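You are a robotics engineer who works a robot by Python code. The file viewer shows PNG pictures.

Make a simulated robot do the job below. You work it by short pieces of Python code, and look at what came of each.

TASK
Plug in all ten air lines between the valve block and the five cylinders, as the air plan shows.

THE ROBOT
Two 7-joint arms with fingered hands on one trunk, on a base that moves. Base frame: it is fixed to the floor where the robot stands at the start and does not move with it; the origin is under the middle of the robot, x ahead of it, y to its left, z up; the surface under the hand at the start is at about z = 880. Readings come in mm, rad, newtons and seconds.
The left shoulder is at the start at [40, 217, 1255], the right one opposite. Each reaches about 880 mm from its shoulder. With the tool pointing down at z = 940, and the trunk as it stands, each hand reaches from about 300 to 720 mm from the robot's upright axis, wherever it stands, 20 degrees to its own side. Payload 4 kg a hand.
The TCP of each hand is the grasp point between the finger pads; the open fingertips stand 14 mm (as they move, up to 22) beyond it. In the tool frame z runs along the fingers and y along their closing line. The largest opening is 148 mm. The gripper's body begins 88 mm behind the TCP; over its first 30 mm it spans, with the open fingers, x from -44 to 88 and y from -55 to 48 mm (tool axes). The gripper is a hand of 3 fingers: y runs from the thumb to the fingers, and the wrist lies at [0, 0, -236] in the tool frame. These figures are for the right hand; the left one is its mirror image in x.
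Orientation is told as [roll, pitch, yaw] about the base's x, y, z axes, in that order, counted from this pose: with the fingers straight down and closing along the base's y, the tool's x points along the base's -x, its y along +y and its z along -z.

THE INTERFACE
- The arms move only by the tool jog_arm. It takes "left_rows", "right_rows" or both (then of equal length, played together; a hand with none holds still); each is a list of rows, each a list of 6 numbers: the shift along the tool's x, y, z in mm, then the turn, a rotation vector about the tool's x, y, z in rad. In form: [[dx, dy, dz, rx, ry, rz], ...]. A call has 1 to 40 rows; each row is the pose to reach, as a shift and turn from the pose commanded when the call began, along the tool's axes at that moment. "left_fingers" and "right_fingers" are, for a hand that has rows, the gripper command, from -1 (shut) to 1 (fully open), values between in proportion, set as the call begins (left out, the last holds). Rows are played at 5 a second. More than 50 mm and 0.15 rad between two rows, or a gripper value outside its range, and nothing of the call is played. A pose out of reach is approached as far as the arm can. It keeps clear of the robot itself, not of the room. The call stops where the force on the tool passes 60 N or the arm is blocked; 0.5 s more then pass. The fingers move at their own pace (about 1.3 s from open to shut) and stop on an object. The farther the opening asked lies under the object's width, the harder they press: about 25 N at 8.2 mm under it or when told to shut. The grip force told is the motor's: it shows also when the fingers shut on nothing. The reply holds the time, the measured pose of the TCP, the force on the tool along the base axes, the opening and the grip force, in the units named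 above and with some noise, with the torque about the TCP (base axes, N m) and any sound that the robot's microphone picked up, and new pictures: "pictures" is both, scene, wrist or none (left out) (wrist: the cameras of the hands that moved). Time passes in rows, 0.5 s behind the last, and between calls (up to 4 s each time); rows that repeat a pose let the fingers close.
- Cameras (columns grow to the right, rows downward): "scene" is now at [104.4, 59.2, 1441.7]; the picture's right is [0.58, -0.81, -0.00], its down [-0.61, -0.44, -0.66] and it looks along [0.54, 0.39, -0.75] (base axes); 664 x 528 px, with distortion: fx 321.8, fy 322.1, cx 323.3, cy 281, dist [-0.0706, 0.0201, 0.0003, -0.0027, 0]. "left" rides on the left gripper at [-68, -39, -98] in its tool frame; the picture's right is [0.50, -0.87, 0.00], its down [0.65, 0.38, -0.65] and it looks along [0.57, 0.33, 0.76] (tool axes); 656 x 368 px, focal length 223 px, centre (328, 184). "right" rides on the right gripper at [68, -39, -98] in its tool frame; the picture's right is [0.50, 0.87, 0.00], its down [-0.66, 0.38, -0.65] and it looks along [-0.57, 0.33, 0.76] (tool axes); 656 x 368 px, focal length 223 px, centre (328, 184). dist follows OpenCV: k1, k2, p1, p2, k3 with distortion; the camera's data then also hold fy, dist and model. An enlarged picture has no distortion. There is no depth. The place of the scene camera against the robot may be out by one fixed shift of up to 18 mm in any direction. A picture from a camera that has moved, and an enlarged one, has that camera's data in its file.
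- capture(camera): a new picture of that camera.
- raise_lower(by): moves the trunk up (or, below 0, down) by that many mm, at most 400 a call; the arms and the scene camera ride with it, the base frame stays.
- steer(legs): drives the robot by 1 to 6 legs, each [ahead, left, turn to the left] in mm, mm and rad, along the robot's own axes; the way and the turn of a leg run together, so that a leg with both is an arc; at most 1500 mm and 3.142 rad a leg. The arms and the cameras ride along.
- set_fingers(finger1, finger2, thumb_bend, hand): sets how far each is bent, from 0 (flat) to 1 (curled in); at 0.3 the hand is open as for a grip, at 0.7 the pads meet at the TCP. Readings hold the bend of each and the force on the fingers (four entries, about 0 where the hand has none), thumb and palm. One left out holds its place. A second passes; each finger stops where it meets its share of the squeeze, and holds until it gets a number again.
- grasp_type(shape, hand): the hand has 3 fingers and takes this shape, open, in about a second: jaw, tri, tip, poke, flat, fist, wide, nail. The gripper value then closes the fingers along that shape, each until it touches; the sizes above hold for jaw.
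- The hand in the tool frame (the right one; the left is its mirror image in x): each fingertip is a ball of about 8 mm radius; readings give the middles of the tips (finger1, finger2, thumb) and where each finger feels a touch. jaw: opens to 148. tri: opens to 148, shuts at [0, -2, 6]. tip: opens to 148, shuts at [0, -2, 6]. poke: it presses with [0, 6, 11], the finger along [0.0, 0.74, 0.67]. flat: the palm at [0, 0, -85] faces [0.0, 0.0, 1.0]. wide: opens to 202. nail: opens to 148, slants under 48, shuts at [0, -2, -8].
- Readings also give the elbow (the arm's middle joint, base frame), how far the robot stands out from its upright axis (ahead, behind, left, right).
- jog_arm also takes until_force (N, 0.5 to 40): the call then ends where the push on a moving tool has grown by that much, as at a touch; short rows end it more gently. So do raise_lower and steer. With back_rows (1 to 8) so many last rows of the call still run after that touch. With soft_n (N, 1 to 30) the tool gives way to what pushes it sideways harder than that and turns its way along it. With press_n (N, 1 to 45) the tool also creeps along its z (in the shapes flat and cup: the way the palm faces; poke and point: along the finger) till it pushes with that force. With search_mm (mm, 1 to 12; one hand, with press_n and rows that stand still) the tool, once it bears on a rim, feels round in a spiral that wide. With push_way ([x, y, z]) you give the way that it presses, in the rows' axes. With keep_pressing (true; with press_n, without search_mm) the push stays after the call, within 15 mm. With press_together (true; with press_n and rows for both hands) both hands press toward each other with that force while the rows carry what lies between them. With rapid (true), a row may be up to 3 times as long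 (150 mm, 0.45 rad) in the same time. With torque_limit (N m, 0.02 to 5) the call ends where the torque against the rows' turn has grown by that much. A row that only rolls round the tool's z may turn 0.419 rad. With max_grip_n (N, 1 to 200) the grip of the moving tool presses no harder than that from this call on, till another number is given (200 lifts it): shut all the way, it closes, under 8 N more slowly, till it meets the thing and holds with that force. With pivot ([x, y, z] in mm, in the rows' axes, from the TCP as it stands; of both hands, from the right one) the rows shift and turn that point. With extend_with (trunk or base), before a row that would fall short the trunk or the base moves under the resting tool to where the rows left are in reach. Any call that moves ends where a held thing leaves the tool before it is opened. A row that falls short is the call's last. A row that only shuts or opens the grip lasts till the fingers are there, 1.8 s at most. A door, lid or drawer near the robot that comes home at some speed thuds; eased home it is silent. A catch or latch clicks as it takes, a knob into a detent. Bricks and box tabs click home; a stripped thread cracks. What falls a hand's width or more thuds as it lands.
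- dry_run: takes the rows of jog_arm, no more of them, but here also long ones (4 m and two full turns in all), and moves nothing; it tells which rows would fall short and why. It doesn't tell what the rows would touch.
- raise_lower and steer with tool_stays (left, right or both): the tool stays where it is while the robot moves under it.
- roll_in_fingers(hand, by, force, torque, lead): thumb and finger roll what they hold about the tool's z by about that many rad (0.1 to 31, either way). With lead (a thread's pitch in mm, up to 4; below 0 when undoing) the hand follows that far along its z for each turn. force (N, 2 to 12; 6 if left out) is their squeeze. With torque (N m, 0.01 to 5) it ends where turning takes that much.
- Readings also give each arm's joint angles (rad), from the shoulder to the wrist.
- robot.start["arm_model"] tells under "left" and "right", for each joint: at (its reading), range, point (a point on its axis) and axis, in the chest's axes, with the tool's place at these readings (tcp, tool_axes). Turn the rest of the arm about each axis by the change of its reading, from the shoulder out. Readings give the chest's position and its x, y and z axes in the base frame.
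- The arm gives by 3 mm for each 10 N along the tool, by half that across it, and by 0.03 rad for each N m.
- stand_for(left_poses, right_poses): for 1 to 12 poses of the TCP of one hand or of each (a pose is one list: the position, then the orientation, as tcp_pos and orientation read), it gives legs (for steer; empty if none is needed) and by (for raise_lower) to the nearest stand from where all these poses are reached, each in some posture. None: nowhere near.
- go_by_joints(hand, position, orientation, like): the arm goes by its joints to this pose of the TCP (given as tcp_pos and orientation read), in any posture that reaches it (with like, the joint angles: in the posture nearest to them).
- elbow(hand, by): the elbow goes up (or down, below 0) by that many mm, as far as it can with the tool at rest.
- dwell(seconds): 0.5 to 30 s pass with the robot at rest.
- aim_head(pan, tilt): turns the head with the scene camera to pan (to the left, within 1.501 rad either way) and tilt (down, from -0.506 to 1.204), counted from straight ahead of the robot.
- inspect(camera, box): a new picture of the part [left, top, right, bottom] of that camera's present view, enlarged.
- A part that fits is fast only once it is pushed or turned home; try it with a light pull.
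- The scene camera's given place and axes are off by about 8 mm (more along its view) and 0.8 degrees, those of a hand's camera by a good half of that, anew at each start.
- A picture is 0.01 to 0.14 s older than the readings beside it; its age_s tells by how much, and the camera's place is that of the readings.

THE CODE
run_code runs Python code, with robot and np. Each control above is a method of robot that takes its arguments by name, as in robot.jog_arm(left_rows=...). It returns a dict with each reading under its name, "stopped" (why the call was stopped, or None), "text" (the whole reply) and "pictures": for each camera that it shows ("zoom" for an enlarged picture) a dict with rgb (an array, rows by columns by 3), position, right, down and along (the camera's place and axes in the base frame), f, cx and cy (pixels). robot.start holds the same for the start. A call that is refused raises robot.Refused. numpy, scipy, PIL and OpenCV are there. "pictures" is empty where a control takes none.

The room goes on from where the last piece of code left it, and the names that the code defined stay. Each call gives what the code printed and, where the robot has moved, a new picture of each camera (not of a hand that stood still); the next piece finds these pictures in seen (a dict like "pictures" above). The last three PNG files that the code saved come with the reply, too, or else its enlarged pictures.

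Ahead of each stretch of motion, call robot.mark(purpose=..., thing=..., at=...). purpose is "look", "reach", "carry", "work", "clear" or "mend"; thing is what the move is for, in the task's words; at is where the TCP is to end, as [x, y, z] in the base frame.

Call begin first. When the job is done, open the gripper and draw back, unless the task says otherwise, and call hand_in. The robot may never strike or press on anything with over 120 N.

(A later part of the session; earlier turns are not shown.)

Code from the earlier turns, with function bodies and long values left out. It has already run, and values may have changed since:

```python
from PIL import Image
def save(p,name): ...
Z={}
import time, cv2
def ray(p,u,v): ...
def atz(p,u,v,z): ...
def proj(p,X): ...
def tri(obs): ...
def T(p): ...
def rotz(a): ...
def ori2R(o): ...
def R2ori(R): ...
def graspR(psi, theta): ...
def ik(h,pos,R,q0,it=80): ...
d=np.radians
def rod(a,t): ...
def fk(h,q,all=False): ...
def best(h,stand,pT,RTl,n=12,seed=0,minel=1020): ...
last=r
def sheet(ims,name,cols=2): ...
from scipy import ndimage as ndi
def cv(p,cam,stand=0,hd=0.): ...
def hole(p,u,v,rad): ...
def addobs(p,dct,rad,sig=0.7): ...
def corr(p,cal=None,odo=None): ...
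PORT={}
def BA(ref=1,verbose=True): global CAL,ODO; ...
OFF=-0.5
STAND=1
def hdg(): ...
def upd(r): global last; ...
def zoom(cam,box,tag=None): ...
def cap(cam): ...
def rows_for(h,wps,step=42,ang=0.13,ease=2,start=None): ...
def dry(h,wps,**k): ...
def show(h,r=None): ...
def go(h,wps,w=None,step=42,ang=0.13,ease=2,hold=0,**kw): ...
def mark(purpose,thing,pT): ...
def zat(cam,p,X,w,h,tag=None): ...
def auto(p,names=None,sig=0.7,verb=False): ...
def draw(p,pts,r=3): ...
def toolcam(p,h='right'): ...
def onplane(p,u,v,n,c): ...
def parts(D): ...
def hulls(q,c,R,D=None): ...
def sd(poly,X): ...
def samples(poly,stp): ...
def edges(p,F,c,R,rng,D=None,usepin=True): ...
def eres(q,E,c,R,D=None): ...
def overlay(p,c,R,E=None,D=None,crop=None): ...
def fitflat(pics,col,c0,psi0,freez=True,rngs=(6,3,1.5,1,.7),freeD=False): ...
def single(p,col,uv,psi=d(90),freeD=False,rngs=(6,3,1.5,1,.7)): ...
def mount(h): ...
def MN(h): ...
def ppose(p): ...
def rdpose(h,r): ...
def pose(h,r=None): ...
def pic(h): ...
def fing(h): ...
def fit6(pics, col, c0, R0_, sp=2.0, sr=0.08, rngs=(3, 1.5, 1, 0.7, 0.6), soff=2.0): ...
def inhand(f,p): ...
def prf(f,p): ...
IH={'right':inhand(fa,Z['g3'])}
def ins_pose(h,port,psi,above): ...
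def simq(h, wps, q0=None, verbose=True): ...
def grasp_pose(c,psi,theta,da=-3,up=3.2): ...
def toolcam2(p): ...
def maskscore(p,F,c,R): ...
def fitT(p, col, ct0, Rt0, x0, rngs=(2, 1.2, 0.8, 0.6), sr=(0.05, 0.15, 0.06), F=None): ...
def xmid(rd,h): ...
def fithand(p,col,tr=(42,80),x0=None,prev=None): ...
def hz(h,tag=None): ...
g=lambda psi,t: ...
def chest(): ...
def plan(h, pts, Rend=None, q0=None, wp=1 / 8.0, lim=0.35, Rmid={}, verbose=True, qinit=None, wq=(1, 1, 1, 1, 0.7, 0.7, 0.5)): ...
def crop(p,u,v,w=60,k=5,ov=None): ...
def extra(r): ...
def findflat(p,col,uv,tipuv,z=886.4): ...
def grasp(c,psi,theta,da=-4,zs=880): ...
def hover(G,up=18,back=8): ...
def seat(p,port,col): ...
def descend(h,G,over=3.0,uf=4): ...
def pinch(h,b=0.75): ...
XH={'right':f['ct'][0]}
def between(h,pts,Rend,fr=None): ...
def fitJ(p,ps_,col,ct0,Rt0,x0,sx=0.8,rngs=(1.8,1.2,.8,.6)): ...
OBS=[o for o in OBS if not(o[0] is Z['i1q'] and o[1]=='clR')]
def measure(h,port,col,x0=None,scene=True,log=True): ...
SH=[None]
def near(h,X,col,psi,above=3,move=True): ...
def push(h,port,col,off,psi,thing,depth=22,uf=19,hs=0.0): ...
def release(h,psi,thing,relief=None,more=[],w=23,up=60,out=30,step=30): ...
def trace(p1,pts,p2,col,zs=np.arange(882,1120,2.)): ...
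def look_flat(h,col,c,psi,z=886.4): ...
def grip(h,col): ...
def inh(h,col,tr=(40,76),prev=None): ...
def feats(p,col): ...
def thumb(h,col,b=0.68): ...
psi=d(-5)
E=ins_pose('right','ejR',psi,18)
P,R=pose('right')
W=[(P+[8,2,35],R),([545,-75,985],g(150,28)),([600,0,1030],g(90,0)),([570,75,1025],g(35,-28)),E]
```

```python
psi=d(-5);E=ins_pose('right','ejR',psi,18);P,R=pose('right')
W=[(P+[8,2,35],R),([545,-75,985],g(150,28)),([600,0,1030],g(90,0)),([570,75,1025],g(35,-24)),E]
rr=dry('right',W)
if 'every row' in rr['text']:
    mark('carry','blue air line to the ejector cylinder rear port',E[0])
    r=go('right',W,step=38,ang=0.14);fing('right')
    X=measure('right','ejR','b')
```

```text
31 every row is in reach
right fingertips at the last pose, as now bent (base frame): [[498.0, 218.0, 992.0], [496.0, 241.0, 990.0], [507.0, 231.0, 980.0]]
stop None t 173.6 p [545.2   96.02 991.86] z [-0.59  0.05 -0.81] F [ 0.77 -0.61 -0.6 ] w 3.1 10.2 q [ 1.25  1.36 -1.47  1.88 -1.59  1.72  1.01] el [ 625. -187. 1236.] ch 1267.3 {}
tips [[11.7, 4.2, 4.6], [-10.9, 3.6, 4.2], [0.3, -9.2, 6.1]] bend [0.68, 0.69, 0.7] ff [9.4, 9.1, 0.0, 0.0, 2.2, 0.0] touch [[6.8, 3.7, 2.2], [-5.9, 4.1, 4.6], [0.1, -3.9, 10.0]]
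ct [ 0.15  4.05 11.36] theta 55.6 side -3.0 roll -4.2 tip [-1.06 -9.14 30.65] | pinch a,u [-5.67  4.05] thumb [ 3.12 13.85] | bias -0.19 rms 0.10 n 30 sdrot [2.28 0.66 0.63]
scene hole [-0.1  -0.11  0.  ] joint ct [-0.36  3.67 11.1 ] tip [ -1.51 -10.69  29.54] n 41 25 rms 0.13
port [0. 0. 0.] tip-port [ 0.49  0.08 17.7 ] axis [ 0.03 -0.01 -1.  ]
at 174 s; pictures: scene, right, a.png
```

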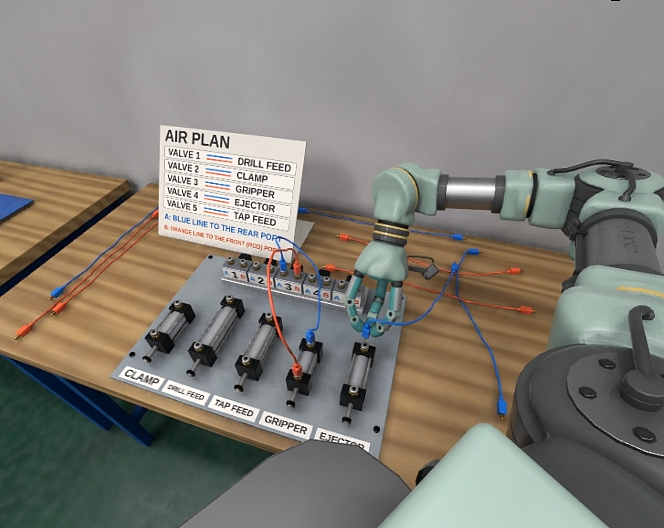

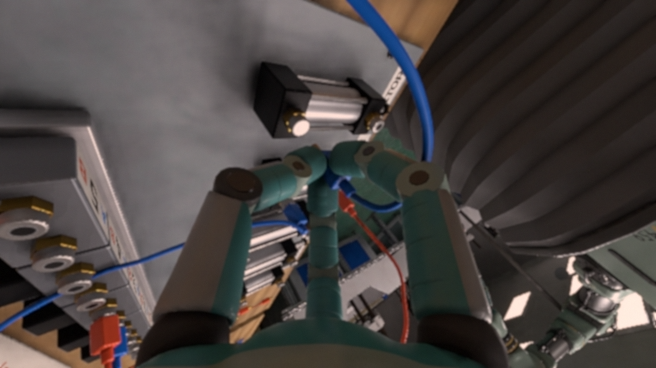

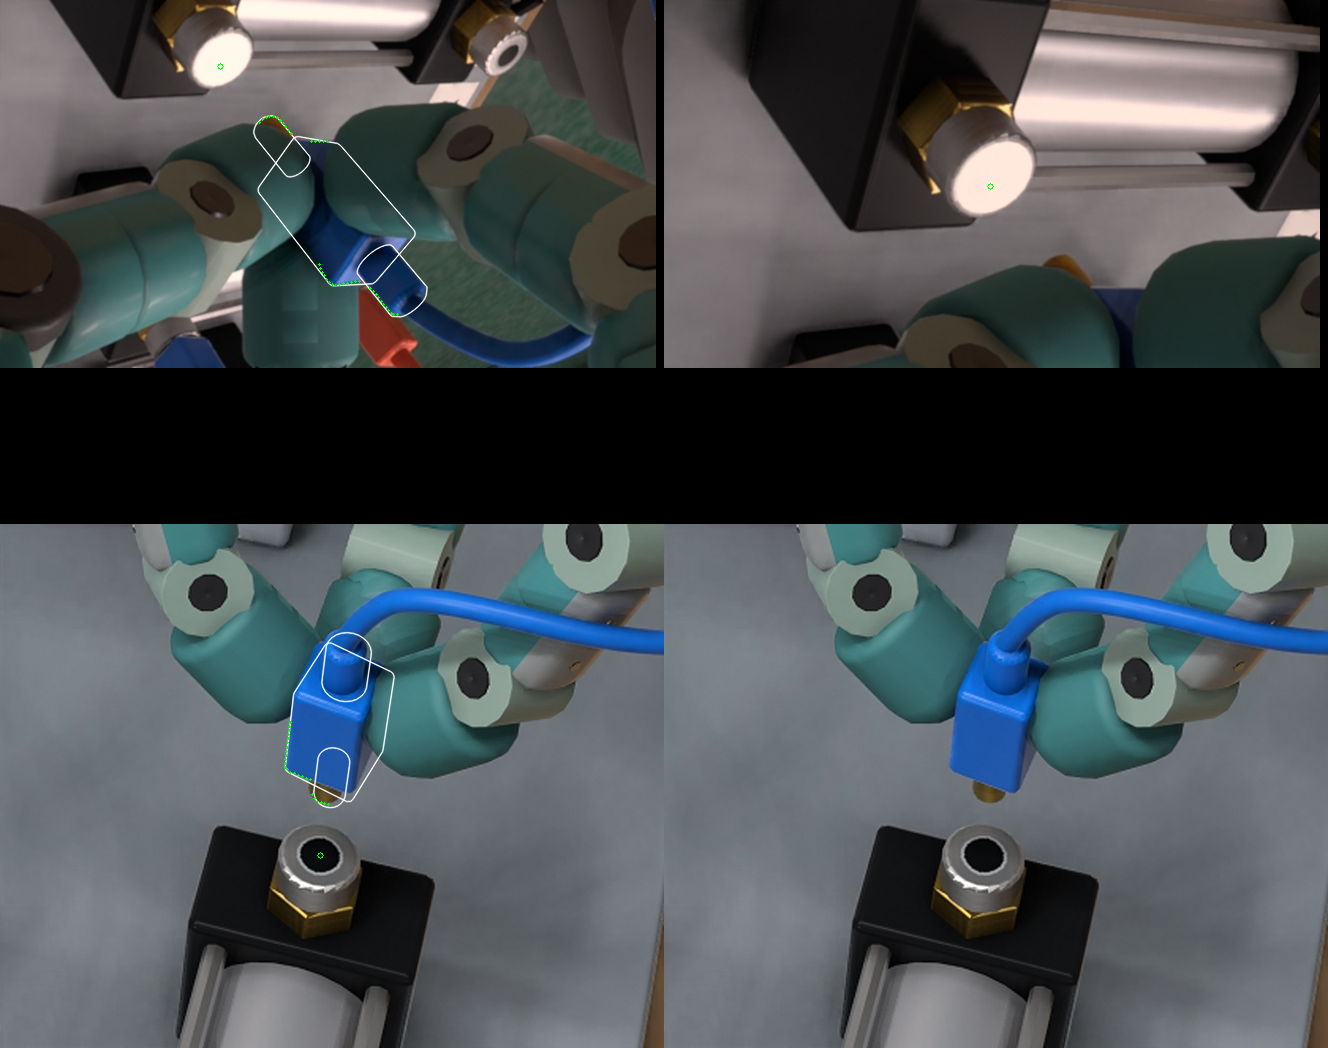

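```python
def chain(t,k,h):
    er=np.array([0,-1.,0]) if k==2 else np.array([(.866 if (k==0)==(h=='right') else -.866),.5,0]);r_=t@er
    return [t,t+12*er+[0,0,-16],er*(44+0.28*r_)+[0,0,-38],er*40+[0,0,-85]]
def feats(p,col):
    im=cv2.GaussianBlur(np.asarray(p['rgb']).astype(np.float32),(0,0),0.8);R,G,B=im[...,0],im[...,1],im[...,2];S=R+G+B+15
    if col=='b': body=np.minimum((B-G)/S-0.09,(B-R)/S-0.13)
    else: body=np.minimum((R-2*G+B)/(S+35)-0.115,(R-B)/(S+35)-0.08)
    teal=((G-R)/S>0.035)&((B-G)/S<0.06)
    hd=p.get('hand') or ((p['cam'],*ppose(p),p['rd'][p['cam']+'_fingertips']) if p['cam']!='scene' else None)
    if hd:
        h,P,Rr,tips=hd;q=corr(p);occ=np.zeros(teal.shape,np.uint8);ref=P+Rr@np.array([0,3,8.]);d0=np.linalg.norm(ref-q['position'])
        for k,t in enumerate(np.array(tips)):
            ch=chain(t,k,h)
            for a,b in zip(ch[:-1],ch[1:]):
                for u in np.linspace(0,1,7):
                    X=P+Rr@(a+u*(b-a));dep=(X-q['position'])@q['along']
                    if dep<25 or np.linalg.norm(X-q['position'])>d0-3 or (p['cam']!='scene' and k==1): continue
                    uv=proj(q,X)[0];cv2.circle(occ,(int(uv[0]),int(uv[1])),int(12*q['f']/dep),1,-1)
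        teal=(occ>0)&(body<=0)&(teal|(p['cam']=='scene')&((G-R)/S>0.0)&((G-B)/S>0.0))
    return im,body,teal
def withhand(p,h): p['hand']=(h,*pose(h),last[h+'_fingertips']);return p
def measure(h,port,col,x0=None,scene=True,wuv=None,suv=None):
    p=hz(h,'mh');f=fithand(p,col,tr=(40,76),x0=XH[h] if x0 is None else x0,prev=IH[h])
    pw=zat(h,pic(h),PORT[port],130,73,'mw');gw=auto(pw,[port]);X=PORT[port].copy()
    ps_=withhand(zat('scene',cap('scene'),PORT[port]+[0,0,22],62,50,'ms'),h);gs=auto(ps_,[port]) if scene else {}
    if wuv: gw={port:wuv}
    if suv: gs={port:suv}
    ob=[]
    if port in gw: ob.append((corr(pw),gw[port][0]-OFF,gw[port][1]-OFF));print('wrist hole',atz(*ob[-1],X[2])-X,end=' ');OBS.append((pw,port,*gw[port],1.0))
    if port in gs: ob.append((corr(ps_),gs[port][0]-OFF,gs[port][1]-OFF));print('scene hole',atz(*ob[-1],X[2])-X,end=' ');OBS.append((dict(ps_),port,*gs[port],1.5))
    if len(ob)==2: X,e=tri(ob);print('tri',X-PORT[port],e)
    if port in gw:
        o,dd=ray(*ob[0]);X=o+dd*((X-o)@dd)
    if port in gs:
        sh=np.array(gs[port])-(proj(corr(ps_),X)[0]+OFF);ps_['cx']+=sh[0];ps_['cy']+=sh[1];SH[0]=sh/ps_['f']
        f=fitJ(p,ps_,col,f['ct'],f['Rt'],f['ct'][0],rngs=(2.2,1.5,1,.7))
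    else: SH[0]=None
    IH[h]=(f['ct'],f['Rt']);XH[h]=f['ct'][0];tip=f['c']+23.4*f['R'][:,0];print('port',X-PORT[port],'tip-port',tip-X,'axis',f['R'][:,0])
    mk=lambda p_:{'':proj(corr(p_),X)[0]+OFF}
    sheet([draw(overlay(p,f['c'],f['R'],f['Es'][0]),mk(p)),draw(pw,mk(pw)),draw(overlay(ps_,f['c'],f['R'],f['Es'][-1] if len(f['Es'])>1 else None),mk(ps_)),ps_],'a.png')
    return X
def disc(p,u,v,w=70):
    g_=np.asarray(p['rgb']).astype(float).min(2);m=g_>0.85*g_[int(v),int(u)];lab,n=ndi.label(ndi.binary_opening(m,np.ones((9,9))));yy,xx=np.nonzero(lab==lab[int(v),int(u)]);return xx.mean(),yy.mean()
uv=disc(Z['mw'],329,175);print(uv)
X=measure('right','ejR','b',wuv=uv)
```

```text
(np.float64(329.09277845777234), np.float64(177.11187270501836))
ct [-0.37  3.84 11.37] theta 53.2 side -2.9 roll 1.5 tip [ -1.55 -10.17  30.07] | pinch a,u [-5.64  4.14] thumb [ 3.56 13.61] | bias -0.30 rms 0.10 n 43 sdrot [2.08 0.64 0.42]
wrist hole [ 0.02 -1.52  0.  ] scene hole [-0.1  -0.11  0.  ] tri [-0.21 -0.6  -0.38] [0.6, 0.6]
joint ct [-0.18  3.63 11.02] tip [ -1.3  -10.46  29.67] n 44 50 rms 0.07
port [-0.45 -1.1  -0.56] tip-port [ 0.64  1.02 18.3 ] axis [ 0.02 -0.01 -1.  ]
at 174 s; pictures: a.png
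```

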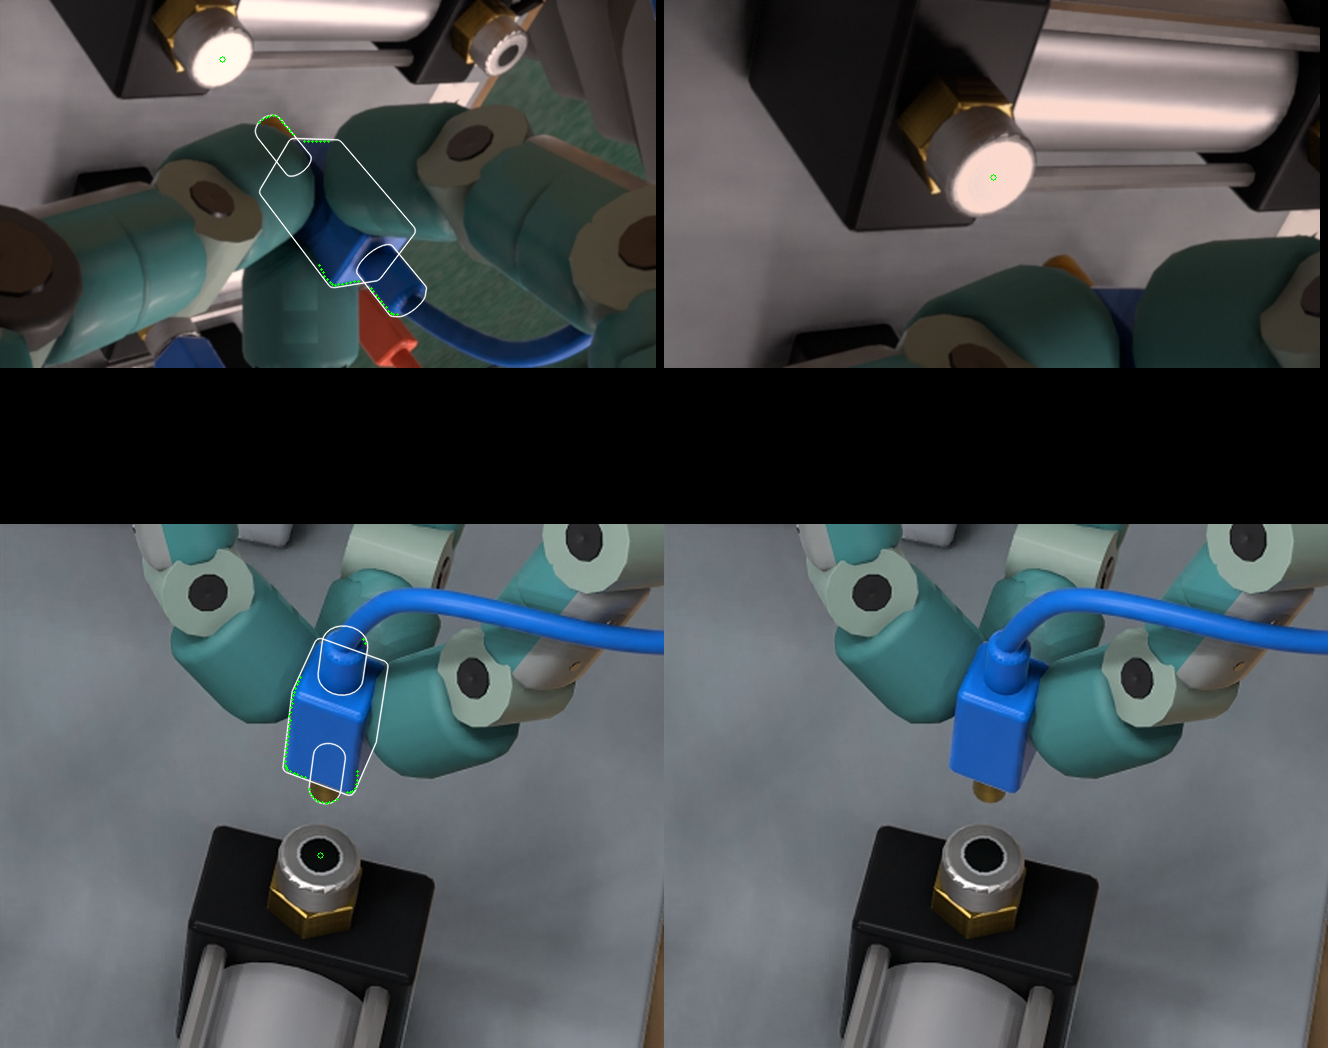

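```python
def finish(h,port,col,X,psi,thing,lim=1.6):
    off,f=near(h,X,col,psi);Image.open('a.png').save('near.png')
    if np.linalg.norm(off[:2])<lim and 1.0<off[2]<5.5 and f['n']>25: return push(h,port,col,off,psi,thing)
    print('NOT pushed')
r=finish('right','ejR','b',X,psi,'blue air line into the ejector cylinder rear port')
```

```text
stop None t 174.3 p [544.83  96.4  976.85] z [-0.6   0.01 -0.8 ] F [-0.74 -0.84 -0.9 ] w 3.2 10.1 q [ 1.23  1.33 -1.49  1.84 -1.61  1.74  0.92] el [ 628. -176. 1234.] ch 1267.3 {}
tips [[11.7, 4.2, 4.6], [-10.9, 3.6, 4.2], [0.3, -9.2, 6.1]] bend [0.68, 0.69, 0.7] ff [9.2, 9.1, 0.0, 0.0, 2.1, 0.0] touch [[7.5, 4.2, 3.2], [-5.8, 3.9, 4.2], [0.3, -3.6, 9.5]]
tip-port [-0.79  1.16  3.42] axis [-0.01  0.   -1.  ] n 44 shift in hand [-0.01  0.14  0.12]
stop None t 176.6 p [545.23  95.34 959.23] z [-0.6   0.02 -0.8 ] F [ 3.02  1.28 13.1 ] w 2.3 12.5 q [ 1.19  1.32 -1.5   1.81 -1.6   1.69  0.9 ] el [ 629. -173. 1229.] ch 1267.9 {'heard': 'snap'}
tips [[11.5, 5.6, 4.2], [-10.9, 5.9, 3.1], [0.0, -6.5, 5.0]] bend [0.68, 0.69, 0.7] ff [10.0, 12.1, 0.1, 0.0, 2.7, 0.1] touch [[6.5, 5.0, 2.8], [-6.2, 3.6, 3.9], [-0.6, -2.6, 9.9]]
went [  0.4   -1.07 -17.61] heard snap
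ejR gap -0.2 xy [ 0.01 -0.33] n 29
at 177 s; pictures: scene, right, near.png, a.png
```

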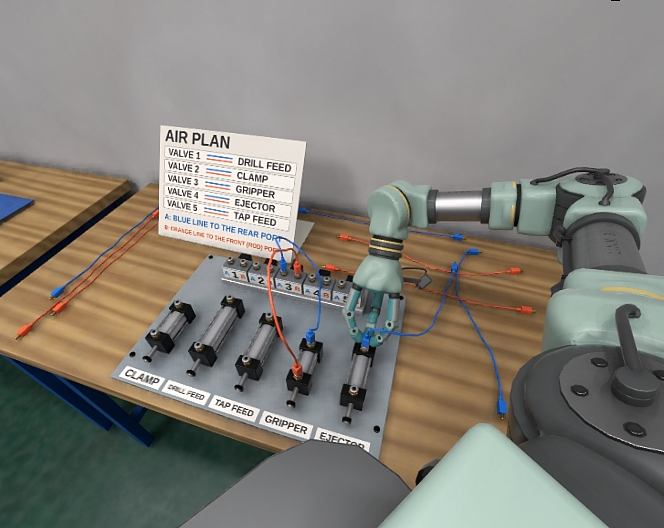

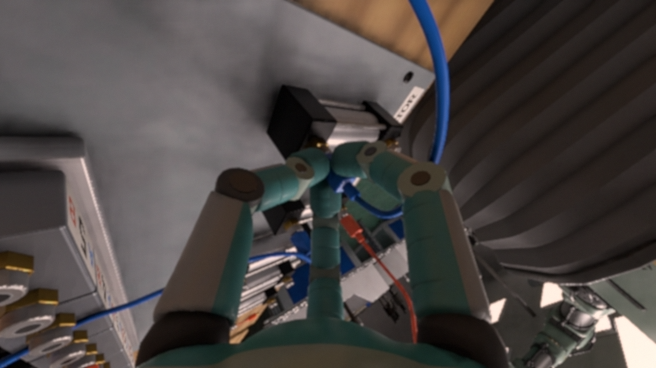

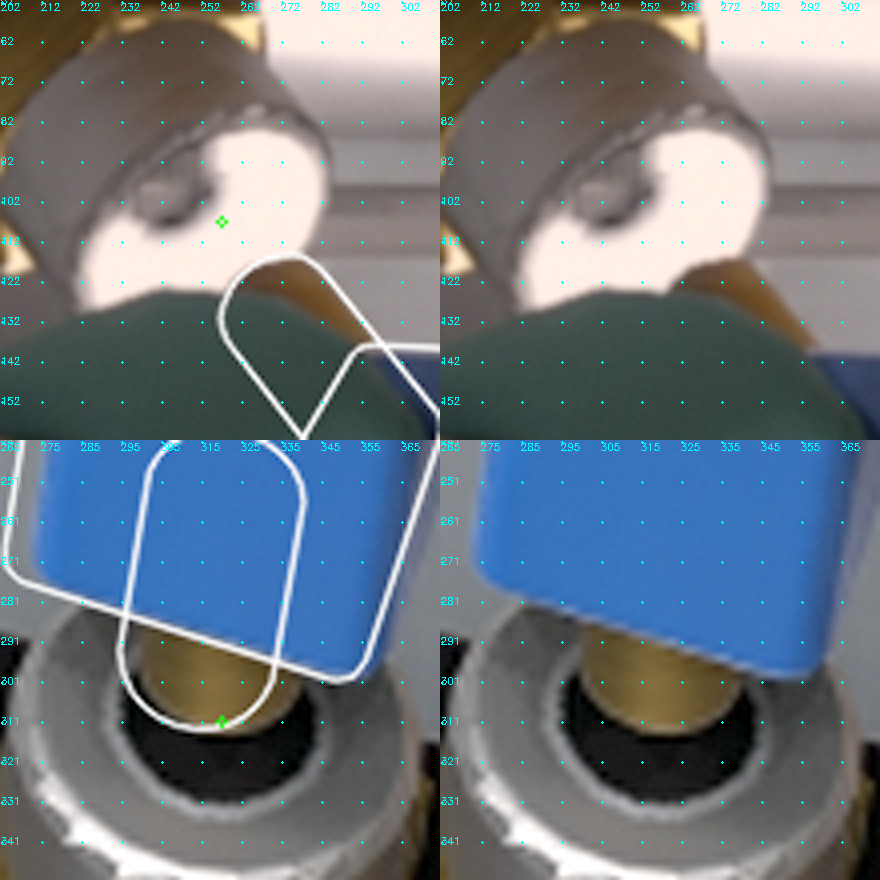

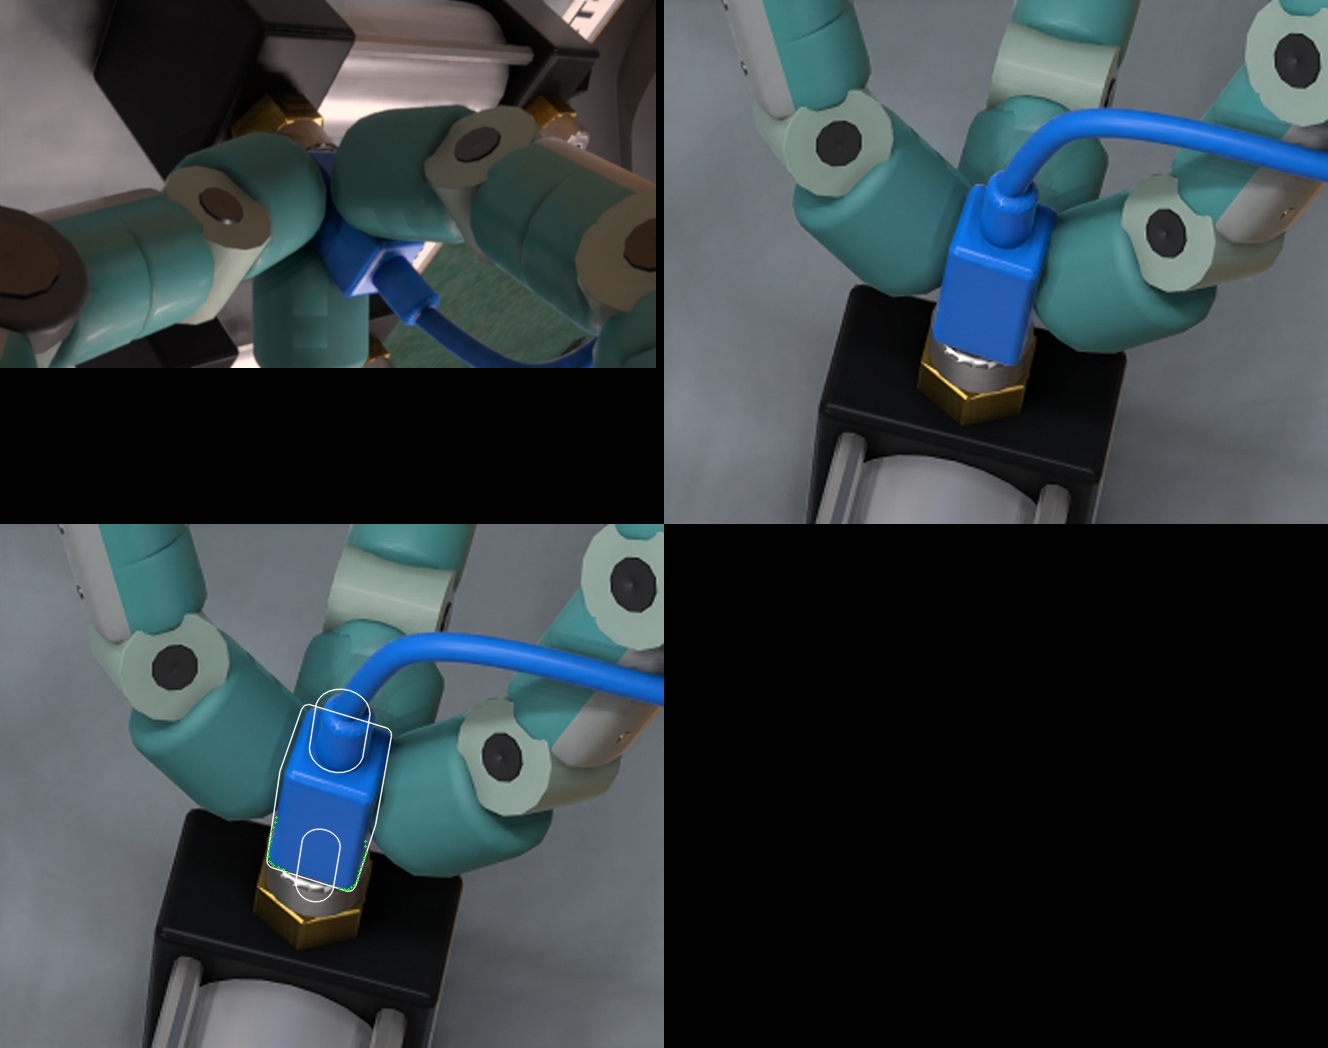

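```python
import inspect as _i
show('right');fing('right')
r=release('right',d(-5),'blue line at EJECTOR rear port',up=80,out=25,w=24)
fing('right')
im=seat(zat('scene',cap('scene'),PORT['ejR']+[0,0,15],50,40),'ejR','blue') if True else None
sheet([im,zoom('scene',[330,170,600,400],'s1')],'a.png')
```

```text
stop None t 176.6 p [545.23  95.34 959.23] z [-0.6   0.02 -0.8 ] F [ 3.02  1.28 13.1 ] w 2.3 12.5 q [ 1.19  1.32 -1.5   1.81 -1.6   1.69  0.9 ] el [ 629. -173. 1229.] ch 1267.9 {'heard': 'snap'}
tips [[11.5, 5.6, 4.2], [-10.9, 5.9, 3.1], [0.0, -6.5, 5.0]] bend [0.68, 0.69, 0.7] ff [10.0, 12.1, 0.1, 0.0, 2.7, 0.1] touch [[6.5, 5.0, 2.8], [-6.2, 3.6, 3.9], [-0.6, -2.6, 9.9]]
stop None t 178.5 p [ 569.47   92.72 1038.69] z [-0.6   0.01 -0.8 ] F [ 0.05 -0.22  1.  ] w 24.5 0.1 q [ 1.36  1.36 -1.44  1.79 -1.66  1.98  0.82] el [ 631. -180. 1248.] ch 1268.1 {}
heard None
tips [[18.2, 10.5, 5.7], [-18.8, 10.1, 6.0], [-0.2, -20.2, 6.4]] bend [0.63, 0.63, 0.63] ff [0.0, 0.0, 0.0, 0.0, 0.1, 0.0] touch None
ejR gap 2.0 xy [0. 0.] n 0
at 179 s; pictures: scene, right, a.png
```

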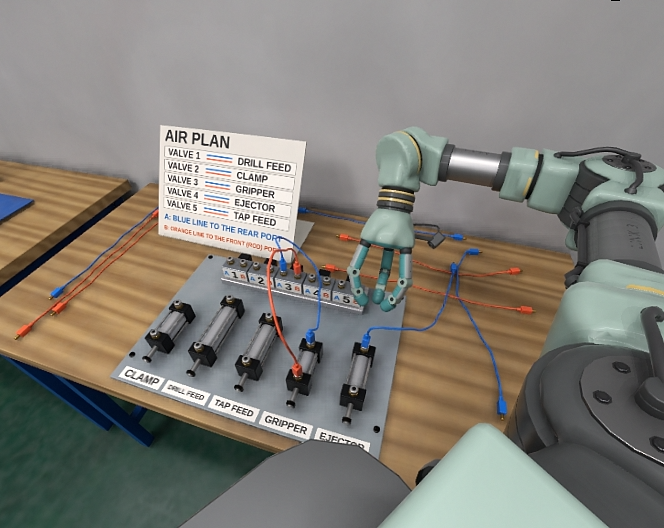

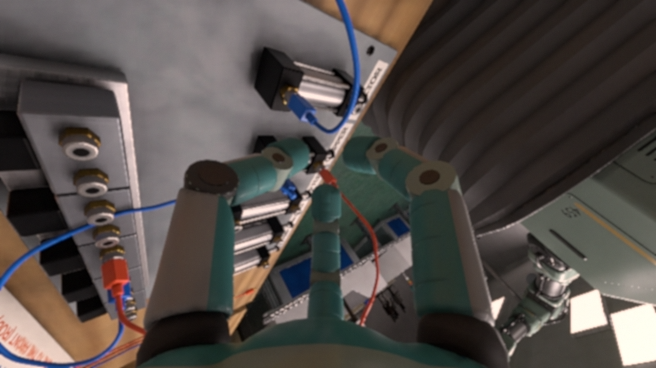

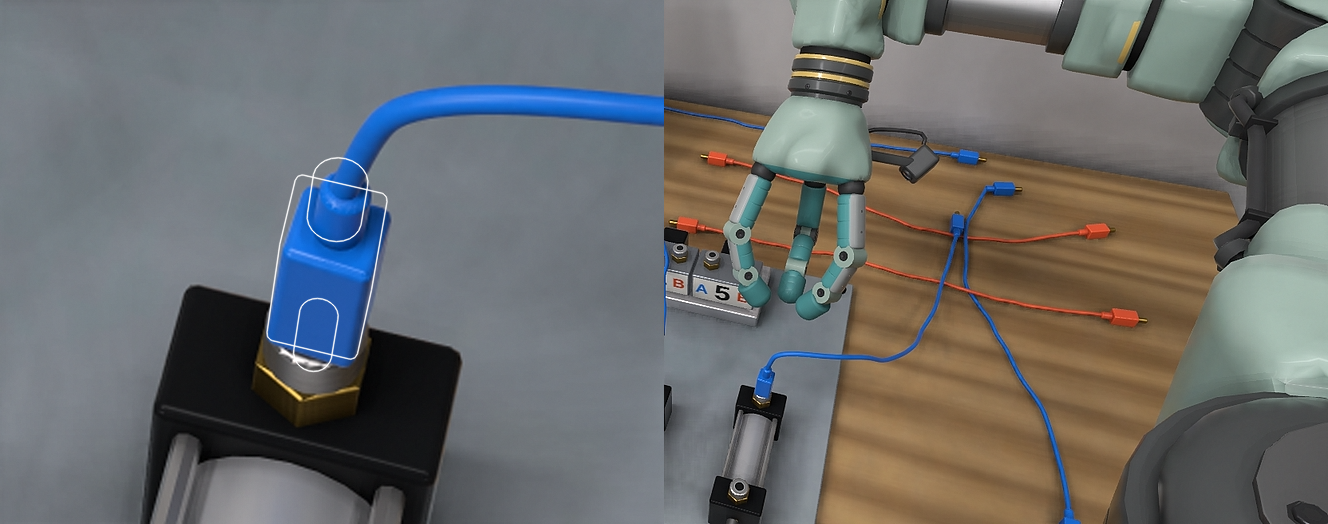

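```python
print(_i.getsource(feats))
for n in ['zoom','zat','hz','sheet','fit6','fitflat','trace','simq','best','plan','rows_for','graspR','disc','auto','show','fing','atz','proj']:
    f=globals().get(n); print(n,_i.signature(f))
im=seat(zat('scene',cap('scene'),PORT['ejR']+[0,0,15],50,40),'ejR','b')
p=zoom('scene',[420,235,495,295],'s2')
sheet([im,p],'a.png')
print({k:np.round(v,1).tolist() for k,v in PORT.items()})
```

```text
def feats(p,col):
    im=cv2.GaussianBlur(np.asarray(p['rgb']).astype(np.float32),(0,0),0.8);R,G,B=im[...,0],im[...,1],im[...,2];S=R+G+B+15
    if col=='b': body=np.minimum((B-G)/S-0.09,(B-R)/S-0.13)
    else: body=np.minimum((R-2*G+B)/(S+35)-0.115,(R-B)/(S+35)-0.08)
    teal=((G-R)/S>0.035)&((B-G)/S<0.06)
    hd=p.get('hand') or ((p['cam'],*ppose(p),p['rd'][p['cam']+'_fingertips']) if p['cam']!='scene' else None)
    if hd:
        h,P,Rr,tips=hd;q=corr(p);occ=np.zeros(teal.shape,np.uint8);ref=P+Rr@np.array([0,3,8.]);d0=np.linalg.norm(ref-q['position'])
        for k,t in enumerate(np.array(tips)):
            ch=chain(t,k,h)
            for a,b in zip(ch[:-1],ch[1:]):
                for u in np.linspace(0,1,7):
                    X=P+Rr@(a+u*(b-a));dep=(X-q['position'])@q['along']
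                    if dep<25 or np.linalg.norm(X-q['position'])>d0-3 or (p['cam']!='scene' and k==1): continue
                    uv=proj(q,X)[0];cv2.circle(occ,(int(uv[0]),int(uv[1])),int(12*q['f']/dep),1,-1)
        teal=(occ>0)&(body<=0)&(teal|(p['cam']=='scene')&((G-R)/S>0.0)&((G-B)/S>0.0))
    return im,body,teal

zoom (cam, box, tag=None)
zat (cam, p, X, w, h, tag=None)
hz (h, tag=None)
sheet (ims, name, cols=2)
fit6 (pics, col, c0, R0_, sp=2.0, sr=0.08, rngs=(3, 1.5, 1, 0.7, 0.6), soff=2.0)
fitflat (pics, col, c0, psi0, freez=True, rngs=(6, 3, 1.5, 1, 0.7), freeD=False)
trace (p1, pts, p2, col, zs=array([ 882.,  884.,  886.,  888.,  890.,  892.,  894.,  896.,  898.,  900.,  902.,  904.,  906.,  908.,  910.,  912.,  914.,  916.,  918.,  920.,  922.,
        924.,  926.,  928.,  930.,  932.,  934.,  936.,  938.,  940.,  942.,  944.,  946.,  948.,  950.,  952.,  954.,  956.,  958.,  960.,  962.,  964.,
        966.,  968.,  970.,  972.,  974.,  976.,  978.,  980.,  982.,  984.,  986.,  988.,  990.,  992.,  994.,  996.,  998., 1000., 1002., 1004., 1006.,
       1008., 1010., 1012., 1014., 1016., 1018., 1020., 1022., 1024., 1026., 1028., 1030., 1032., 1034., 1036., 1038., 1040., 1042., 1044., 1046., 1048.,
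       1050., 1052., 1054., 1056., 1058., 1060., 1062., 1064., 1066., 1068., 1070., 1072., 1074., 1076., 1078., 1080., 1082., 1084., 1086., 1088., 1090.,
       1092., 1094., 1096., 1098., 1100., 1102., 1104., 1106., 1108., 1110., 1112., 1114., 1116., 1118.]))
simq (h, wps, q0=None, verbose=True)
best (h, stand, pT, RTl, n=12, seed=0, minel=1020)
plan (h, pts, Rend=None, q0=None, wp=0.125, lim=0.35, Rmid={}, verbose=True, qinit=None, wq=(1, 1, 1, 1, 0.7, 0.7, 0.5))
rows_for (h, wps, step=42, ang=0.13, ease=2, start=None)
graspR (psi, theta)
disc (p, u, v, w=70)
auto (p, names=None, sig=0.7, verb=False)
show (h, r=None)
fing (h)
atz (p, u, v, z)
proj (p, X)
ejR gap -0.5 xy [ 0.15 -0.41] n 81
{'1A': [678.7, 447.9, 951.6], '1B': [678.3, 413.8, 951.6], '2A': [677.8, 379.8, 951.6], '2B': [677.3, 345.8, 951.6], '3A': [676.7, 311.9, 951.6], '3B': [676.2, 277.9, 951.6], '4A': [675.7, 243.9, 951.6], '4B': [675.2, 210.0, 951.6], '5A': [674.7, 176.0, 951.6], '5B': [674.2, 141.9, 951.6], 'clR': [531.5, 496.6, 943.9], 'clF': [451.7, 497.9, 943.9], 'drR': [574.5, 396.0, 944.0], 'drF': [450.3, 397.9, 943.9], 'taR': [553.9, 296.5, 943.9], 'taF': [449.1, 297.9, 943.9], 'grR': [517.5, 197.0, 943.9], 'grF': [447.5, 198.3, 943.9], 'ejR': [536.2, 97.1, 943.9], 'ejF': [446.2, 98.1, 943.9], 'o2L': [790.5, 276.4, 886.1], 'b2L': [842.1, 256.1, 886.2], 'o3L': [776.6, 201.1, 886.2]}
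at 179 s; pictures: a.png
```

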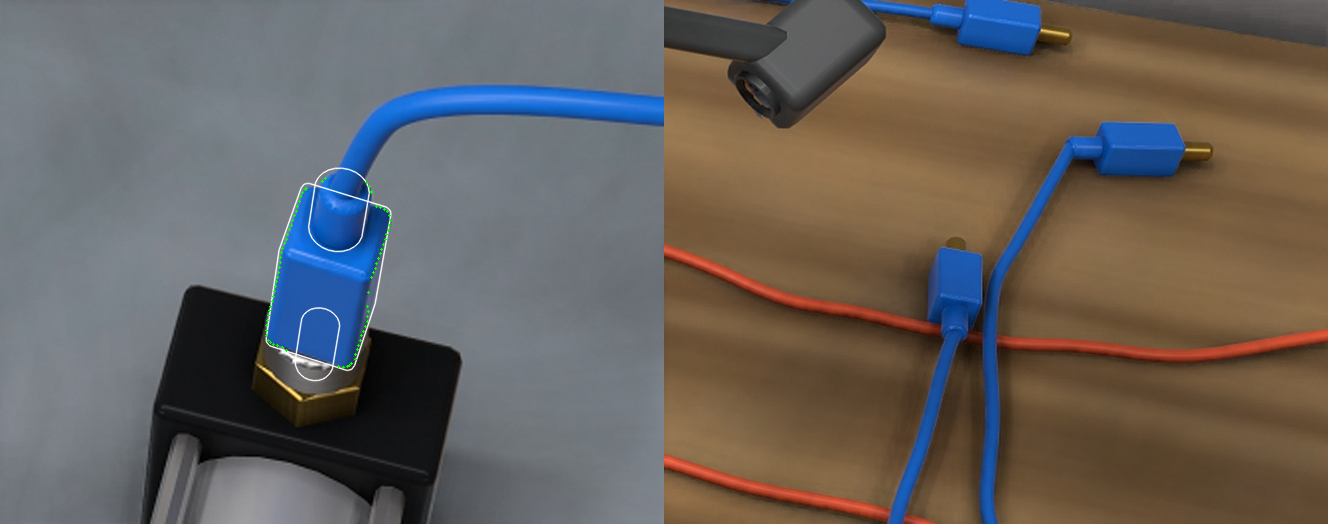

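```python
p=zoom('scene',[438,254,476,284],'s3')
print(p['rgb'].shape)
f=findflat(Z['s2'],'b',(291,283),(292,243))
q=corr(Z['s2'])
for nm,uv,z in [('b4',(326,400),882),('b4',(325,345),885),('b4',(327,310),884),('b4',(331,275),882),('b4',(350,245),882),('b4',(408,148),885),('o1',(250,325),882),('o1',(350,345),882),('b3',(265,410),883)]:
    X=atz(q,*uv,z);print(nm,X,'rel',f['R'].T@(X-f['c']))
sheet([overlay(p,f['c'],f['R']),p],'a.png')
```

```text
(524, 664, 3)
plug [865.63 -78.57 886.4 ] psi -1.3 rms 0.28 [87]
b4 [823.14 -89.46 882.  ] rel [-42.23 -11.83  -4.4 ]
b4 [843.46 -88.44 885.  ] rel [-21.95 -10.36  -1.4 ]
b4 [860.34 -89.41 884.  ] rel [ -5.04 -10.95  -2.4 ]
b4 [879.05 -91.28 882.  ] rel [ 13.7 -12.4  -4.4]
b4 [894.74 -97.02 882.  ] rel [ 29.52 -17.79  -4.4 ]
b4 [ 943.76 -114.45  885.  ] rel [ 78.91 -34.11  -1.4 ]
o1 [849.64 -67.75 882.  ] rel [-16.23  10.46  -4.4 ]
o1 [848.88 -96.48 882.  ] rel [-16.35 -18.27  -4.4 ]
b3 [813.02 -72.11 883.  ] rel [-52.75   5.28  -3.4 ]
at 179 s; pictures: a.png
```

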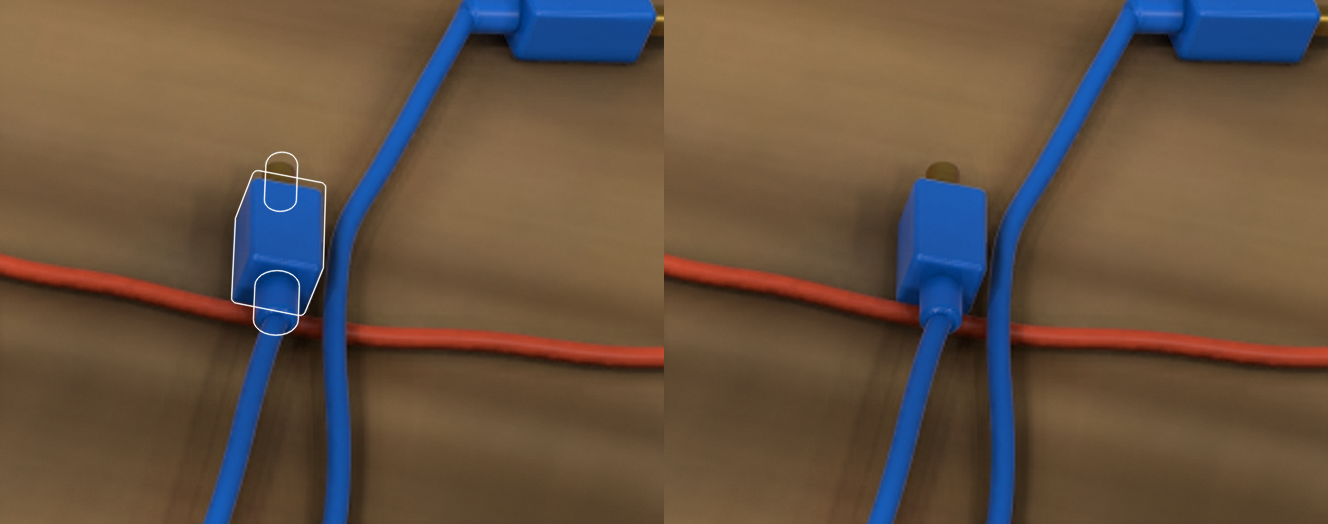

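```python
c=f['c'].copy();psi=f['psi']
G=grasp(c,psi,d(45),da=-4.5);H=hover(G,22,6)
W=[(np.array([640,55,1040.]),g(-4,108)),(np.array([760,-25,1000.]),g(-3,72)),(np.array([835,-72,945.]),g(-1.3,49)),H]
print(G[0],H[0]);simq('right',W+[G]);r=dry('right',W+[G])
if 'every row' in r['text']:
    mark('reach','blue line, second plug (for valve 4A)',H[0]);go('right',W,w=28)
    f=look_flat('right','b',c,psi);fing('right')
```

```text
[862.19 -78.5  901.07] [856.19 -78.36 923.07]
True [ 1.36  1.35 -1.43  1.82 -1.68  1.97  0.87] [ 631. -178. 1249.]
True [ 1.38  1.35 -1.42  1.89 -1.74  1.95  0.94] [ 630. -181. 1252.]
True [ 1.41  1.36 -1.42  1.99 -1.85  1.94  1.05] [ 629. -183. 1256.]
True [ 1.44  1.36 -1.42  2.09 -1.96  1.95  1.14] [ 630. -183. 1258.]
True [ 1.46  1.35 -1.43  2.18 -2.08  1.98  1.23] [ 631. -180. 1260.]
True [ 1.49  1.34 -1.45  2.28 -2.22  2.03  1.31] [ 633. -174. 1262.]
True [ 1.51  1.31 -1.48  2.36 -2.37  2.1   1.37] [ 636. -164. 1263.]
True [ 1.54  1.27 -1.53  2.45 -2.54  2.19  1.42] [ 639. -151. 1264.]
False [ 1.57  1.23 -1.62  2.51 -2.72  2.31  1.46] [ 643. -135. 1266.]
False [ 1.71  1.16 -1.85  2.51 -2.86  2.36  1.55] [ 646. -112. 1283.]
False [ 1.99  1.   -2.31  2.51 -2.86  2.22  1.87] [ 643.  -69. 1337.]
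False [ 2.09  0.78 -2.57  2.51 -2.86  2.13  2.19] [ 627.   -4. 1381.]
False [ 2.04  0.61 -2.57  2.51 -2.86  2.2   2.35] [ 610.   55. 1385.]
False [ 1.98  0.45 -2.57  2.51 -2.86  2.28  2.5 ] [ 585.  112. 1380.]
False [ 1.91  0.3  -2.57  2.51 -2.86  2.36  2.62] [ 557.  161. 1363.]
False [ 1.84  0.18 -2.57  2.51 -2.86  2.44  2.71] [ 531.  197. 1340.]
False [ 1.76  0.09 -2.57  2.51 -2.86  2.53  2.76] [ 507.  223. 1314.]
False [ 1.7   0.02 -2.57  2.51 -2.86  2.61  2.79] [ 488.  240. 1289.]
False [ 1.63 -0.03 -2.57  2.49 -2.86  2.68  2.8 ] [ 472.  250. 1267.]
False [ 1.58 -0.07 -2.57  2.42 -2.86  2.76  2.78] [ 461.  256. 1248.]
False [ 1.57 -0.07 -2.57  2.41 -2.86  2.77  2.78] [ 460.  256. 1244.]
False [ 1.64 -0.   -2.57  2.5  -2.86  2.63  2.87] [ 481.  244. 1269.]
False [ 1.74  0.11 -2.57  2.51 -2.86  2.49  2.89] [ 513.  219. 1305.]
False [ 1.88  0.29 -2.57  2.51 -2.86  2.34  2.8 ] [ 557.  165. 1352.]
False [ 2.08  0.68 -2.57  2.51 -2.86  2.23  2.43] [ 616.   30. 1390.]
False [ 2.2   1.55 -2.57  2.51 -2.86  2.48  1.1 ] [ 600. -248. 1261.]
False [ 1.38  1.66 -1.92  2.42 -2.86  1.96  1.36] [ 577. -283. 1259.]
False [ 1.07  1.66 -1.69  2.18 -2.86  1.53  1.57] [ 578. -281. 1266.]
False [ 1.01  1.65 -1.65  1.94 -2.86  1.19  1.59] [ 581. -277. 1265.]
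False [ 0.98  1.61 -1.66  1.82 -2.86  1.07  1.61] [ 588. -266. 1256.]
False [ 0.97  1.58 -1.67  1.78 -2.86  1.04  1.65] [ 592. -260. 1250.]
31 right hand would fall short: row 10, 11, 12, 13, 14, 15, 16, 17, 18, 19, 20, 21, 22, 23, 24, 25, 26, 27, 28, 29, 30, 31 (row 10: joint 4 at its end (1 is at the shoulder); short by 3.0 mm and 0.122 rad; another posture of the arm reaches the last pose; with extend_with the robot looks for a place from which the rows are in reach)
right fingertips at the last pose, as now bent (base frame): [[856.0, 124.0, 891.0], [848.0, 159.0, 891.0], [873.0, 147.0, 912.0]]
at 179 s; pictures: scene
```

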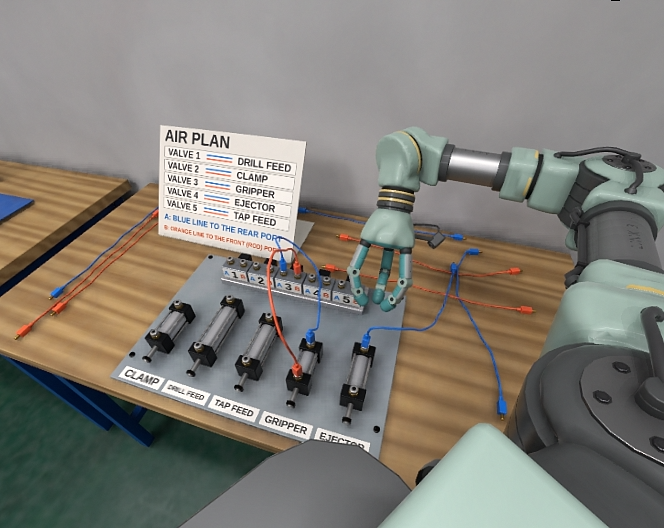

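```python
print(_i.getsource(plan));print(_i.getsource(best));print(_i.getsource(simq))
print(robot.start['arm_model']['right'])
print(best('right',STAND,G[0],G[1]))
```

```text
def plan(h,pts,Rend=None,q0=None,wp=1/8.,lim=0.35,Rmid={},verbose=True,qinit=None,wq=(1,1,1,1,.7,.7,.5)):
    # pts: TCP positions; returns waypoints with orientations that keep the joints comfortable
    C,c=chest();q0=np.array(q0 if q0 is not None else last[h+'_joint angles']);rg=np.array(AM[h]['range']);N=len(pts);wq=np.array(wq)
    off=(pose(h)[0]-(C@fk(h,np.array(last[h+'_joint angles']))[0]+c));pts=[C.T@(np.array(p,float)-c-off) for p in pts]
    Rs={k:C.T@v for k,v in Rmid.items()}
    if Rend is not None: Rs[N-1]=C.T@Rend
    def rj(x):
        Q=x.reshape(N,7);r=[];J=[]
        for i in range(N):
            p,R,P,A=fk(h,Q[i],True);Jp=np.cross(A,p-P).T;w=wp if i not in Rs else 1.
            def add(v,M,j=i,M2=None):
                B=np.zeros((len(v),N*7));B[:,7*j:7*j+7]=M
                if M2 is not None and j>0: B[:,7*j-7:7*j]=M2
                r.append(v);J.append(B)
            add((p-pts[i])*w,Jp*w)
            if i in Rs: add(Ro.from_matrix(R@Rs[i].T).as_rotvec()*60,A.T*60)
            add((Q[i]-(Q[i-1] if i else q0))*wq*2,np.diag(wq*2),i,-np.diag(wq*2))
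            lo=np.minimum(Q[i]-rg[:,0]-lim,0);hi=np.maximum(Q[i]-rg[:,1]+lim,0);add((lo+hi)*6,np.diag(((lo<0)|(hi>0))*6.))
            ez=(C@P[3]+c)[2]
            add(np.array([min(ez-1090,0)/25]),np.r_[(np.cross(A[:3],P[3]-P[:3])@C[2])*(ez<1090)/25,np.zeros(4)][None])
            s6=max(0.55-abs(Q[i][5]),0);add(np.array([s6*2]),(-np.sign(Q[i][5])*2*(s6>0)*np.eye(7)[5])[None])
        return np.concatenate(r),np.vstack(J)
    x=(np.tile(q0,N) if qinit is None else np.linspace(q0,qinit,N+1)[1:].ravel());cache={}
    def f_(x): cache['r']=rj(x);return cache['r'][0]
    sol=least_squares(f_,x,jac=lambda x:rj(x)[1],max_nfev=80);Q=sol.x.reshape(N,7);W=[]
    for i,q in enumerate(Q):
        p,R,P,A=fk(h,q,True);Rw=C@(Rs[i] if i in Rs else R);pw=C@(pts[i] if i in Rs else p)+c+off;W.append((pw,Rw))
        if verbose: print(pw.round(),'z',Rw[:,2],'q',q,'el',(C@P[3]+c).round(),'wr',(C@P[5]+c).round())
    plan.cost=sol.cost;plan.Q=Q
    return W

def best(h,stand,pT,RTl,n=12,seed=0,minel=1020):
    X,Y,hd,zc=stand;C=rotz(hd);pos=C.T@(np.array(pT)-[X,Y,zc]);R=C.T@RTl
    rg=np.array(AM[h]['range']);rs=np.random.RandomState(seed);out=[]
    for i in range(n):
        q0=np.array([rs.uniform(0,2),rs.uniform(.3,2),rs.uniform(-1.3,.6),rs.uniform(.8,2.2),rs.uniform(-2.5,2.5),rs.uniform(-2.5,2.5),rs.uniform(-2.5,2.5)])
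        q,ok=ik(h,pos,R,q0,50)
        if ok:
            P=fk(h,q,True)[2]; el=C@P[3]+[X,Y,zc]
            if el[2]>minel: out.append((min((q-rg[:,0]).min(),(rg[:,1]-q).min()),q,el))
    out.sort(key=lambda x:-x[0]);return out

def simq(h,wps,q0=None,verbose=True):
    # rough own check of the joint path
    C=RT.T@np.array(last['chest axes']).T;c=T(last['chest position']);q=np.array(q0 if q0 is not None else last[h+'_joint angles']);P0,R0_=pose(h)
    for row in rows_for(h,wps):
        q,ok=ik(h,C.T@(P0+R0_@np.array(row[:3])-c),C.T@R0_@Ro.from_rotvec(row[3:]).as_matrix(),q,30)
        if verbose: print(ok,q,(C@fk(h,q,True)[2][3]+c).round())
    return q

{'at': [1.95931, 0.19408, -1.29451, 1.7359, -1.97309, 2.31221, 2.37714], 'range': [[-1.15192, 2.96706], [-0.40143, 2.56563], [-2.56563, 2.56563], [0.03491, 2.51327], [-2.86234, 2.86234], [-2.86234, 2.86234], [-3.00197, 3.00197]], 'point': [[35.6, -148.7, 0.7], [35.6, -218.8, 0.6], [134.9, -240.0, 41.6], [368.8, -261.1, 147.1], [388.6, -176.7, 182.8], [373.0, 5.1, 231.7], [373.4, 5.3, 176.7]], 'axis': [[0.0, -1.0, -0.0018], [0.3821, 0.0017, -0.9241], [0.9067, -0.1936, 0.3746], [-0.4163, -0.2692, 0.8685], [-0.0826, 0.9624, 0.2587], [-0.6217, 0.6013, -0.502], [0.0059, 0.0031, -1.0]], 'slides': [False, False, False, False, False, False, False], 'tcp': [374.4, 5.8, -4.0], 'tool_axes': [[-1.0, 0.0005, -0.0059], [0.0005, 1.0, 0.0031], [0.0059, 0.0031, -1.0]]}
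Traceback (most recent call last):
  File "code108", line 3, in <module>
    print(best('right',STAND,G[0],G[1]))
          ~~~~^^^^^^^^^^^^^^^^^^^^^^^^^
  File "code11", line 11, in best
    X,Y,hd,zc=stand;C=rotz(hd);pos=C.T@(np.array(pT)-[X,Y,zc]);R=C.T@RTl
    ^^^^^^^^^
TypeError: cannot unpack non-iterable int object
at 179 s; pictures: none, as the robot has not moved
```

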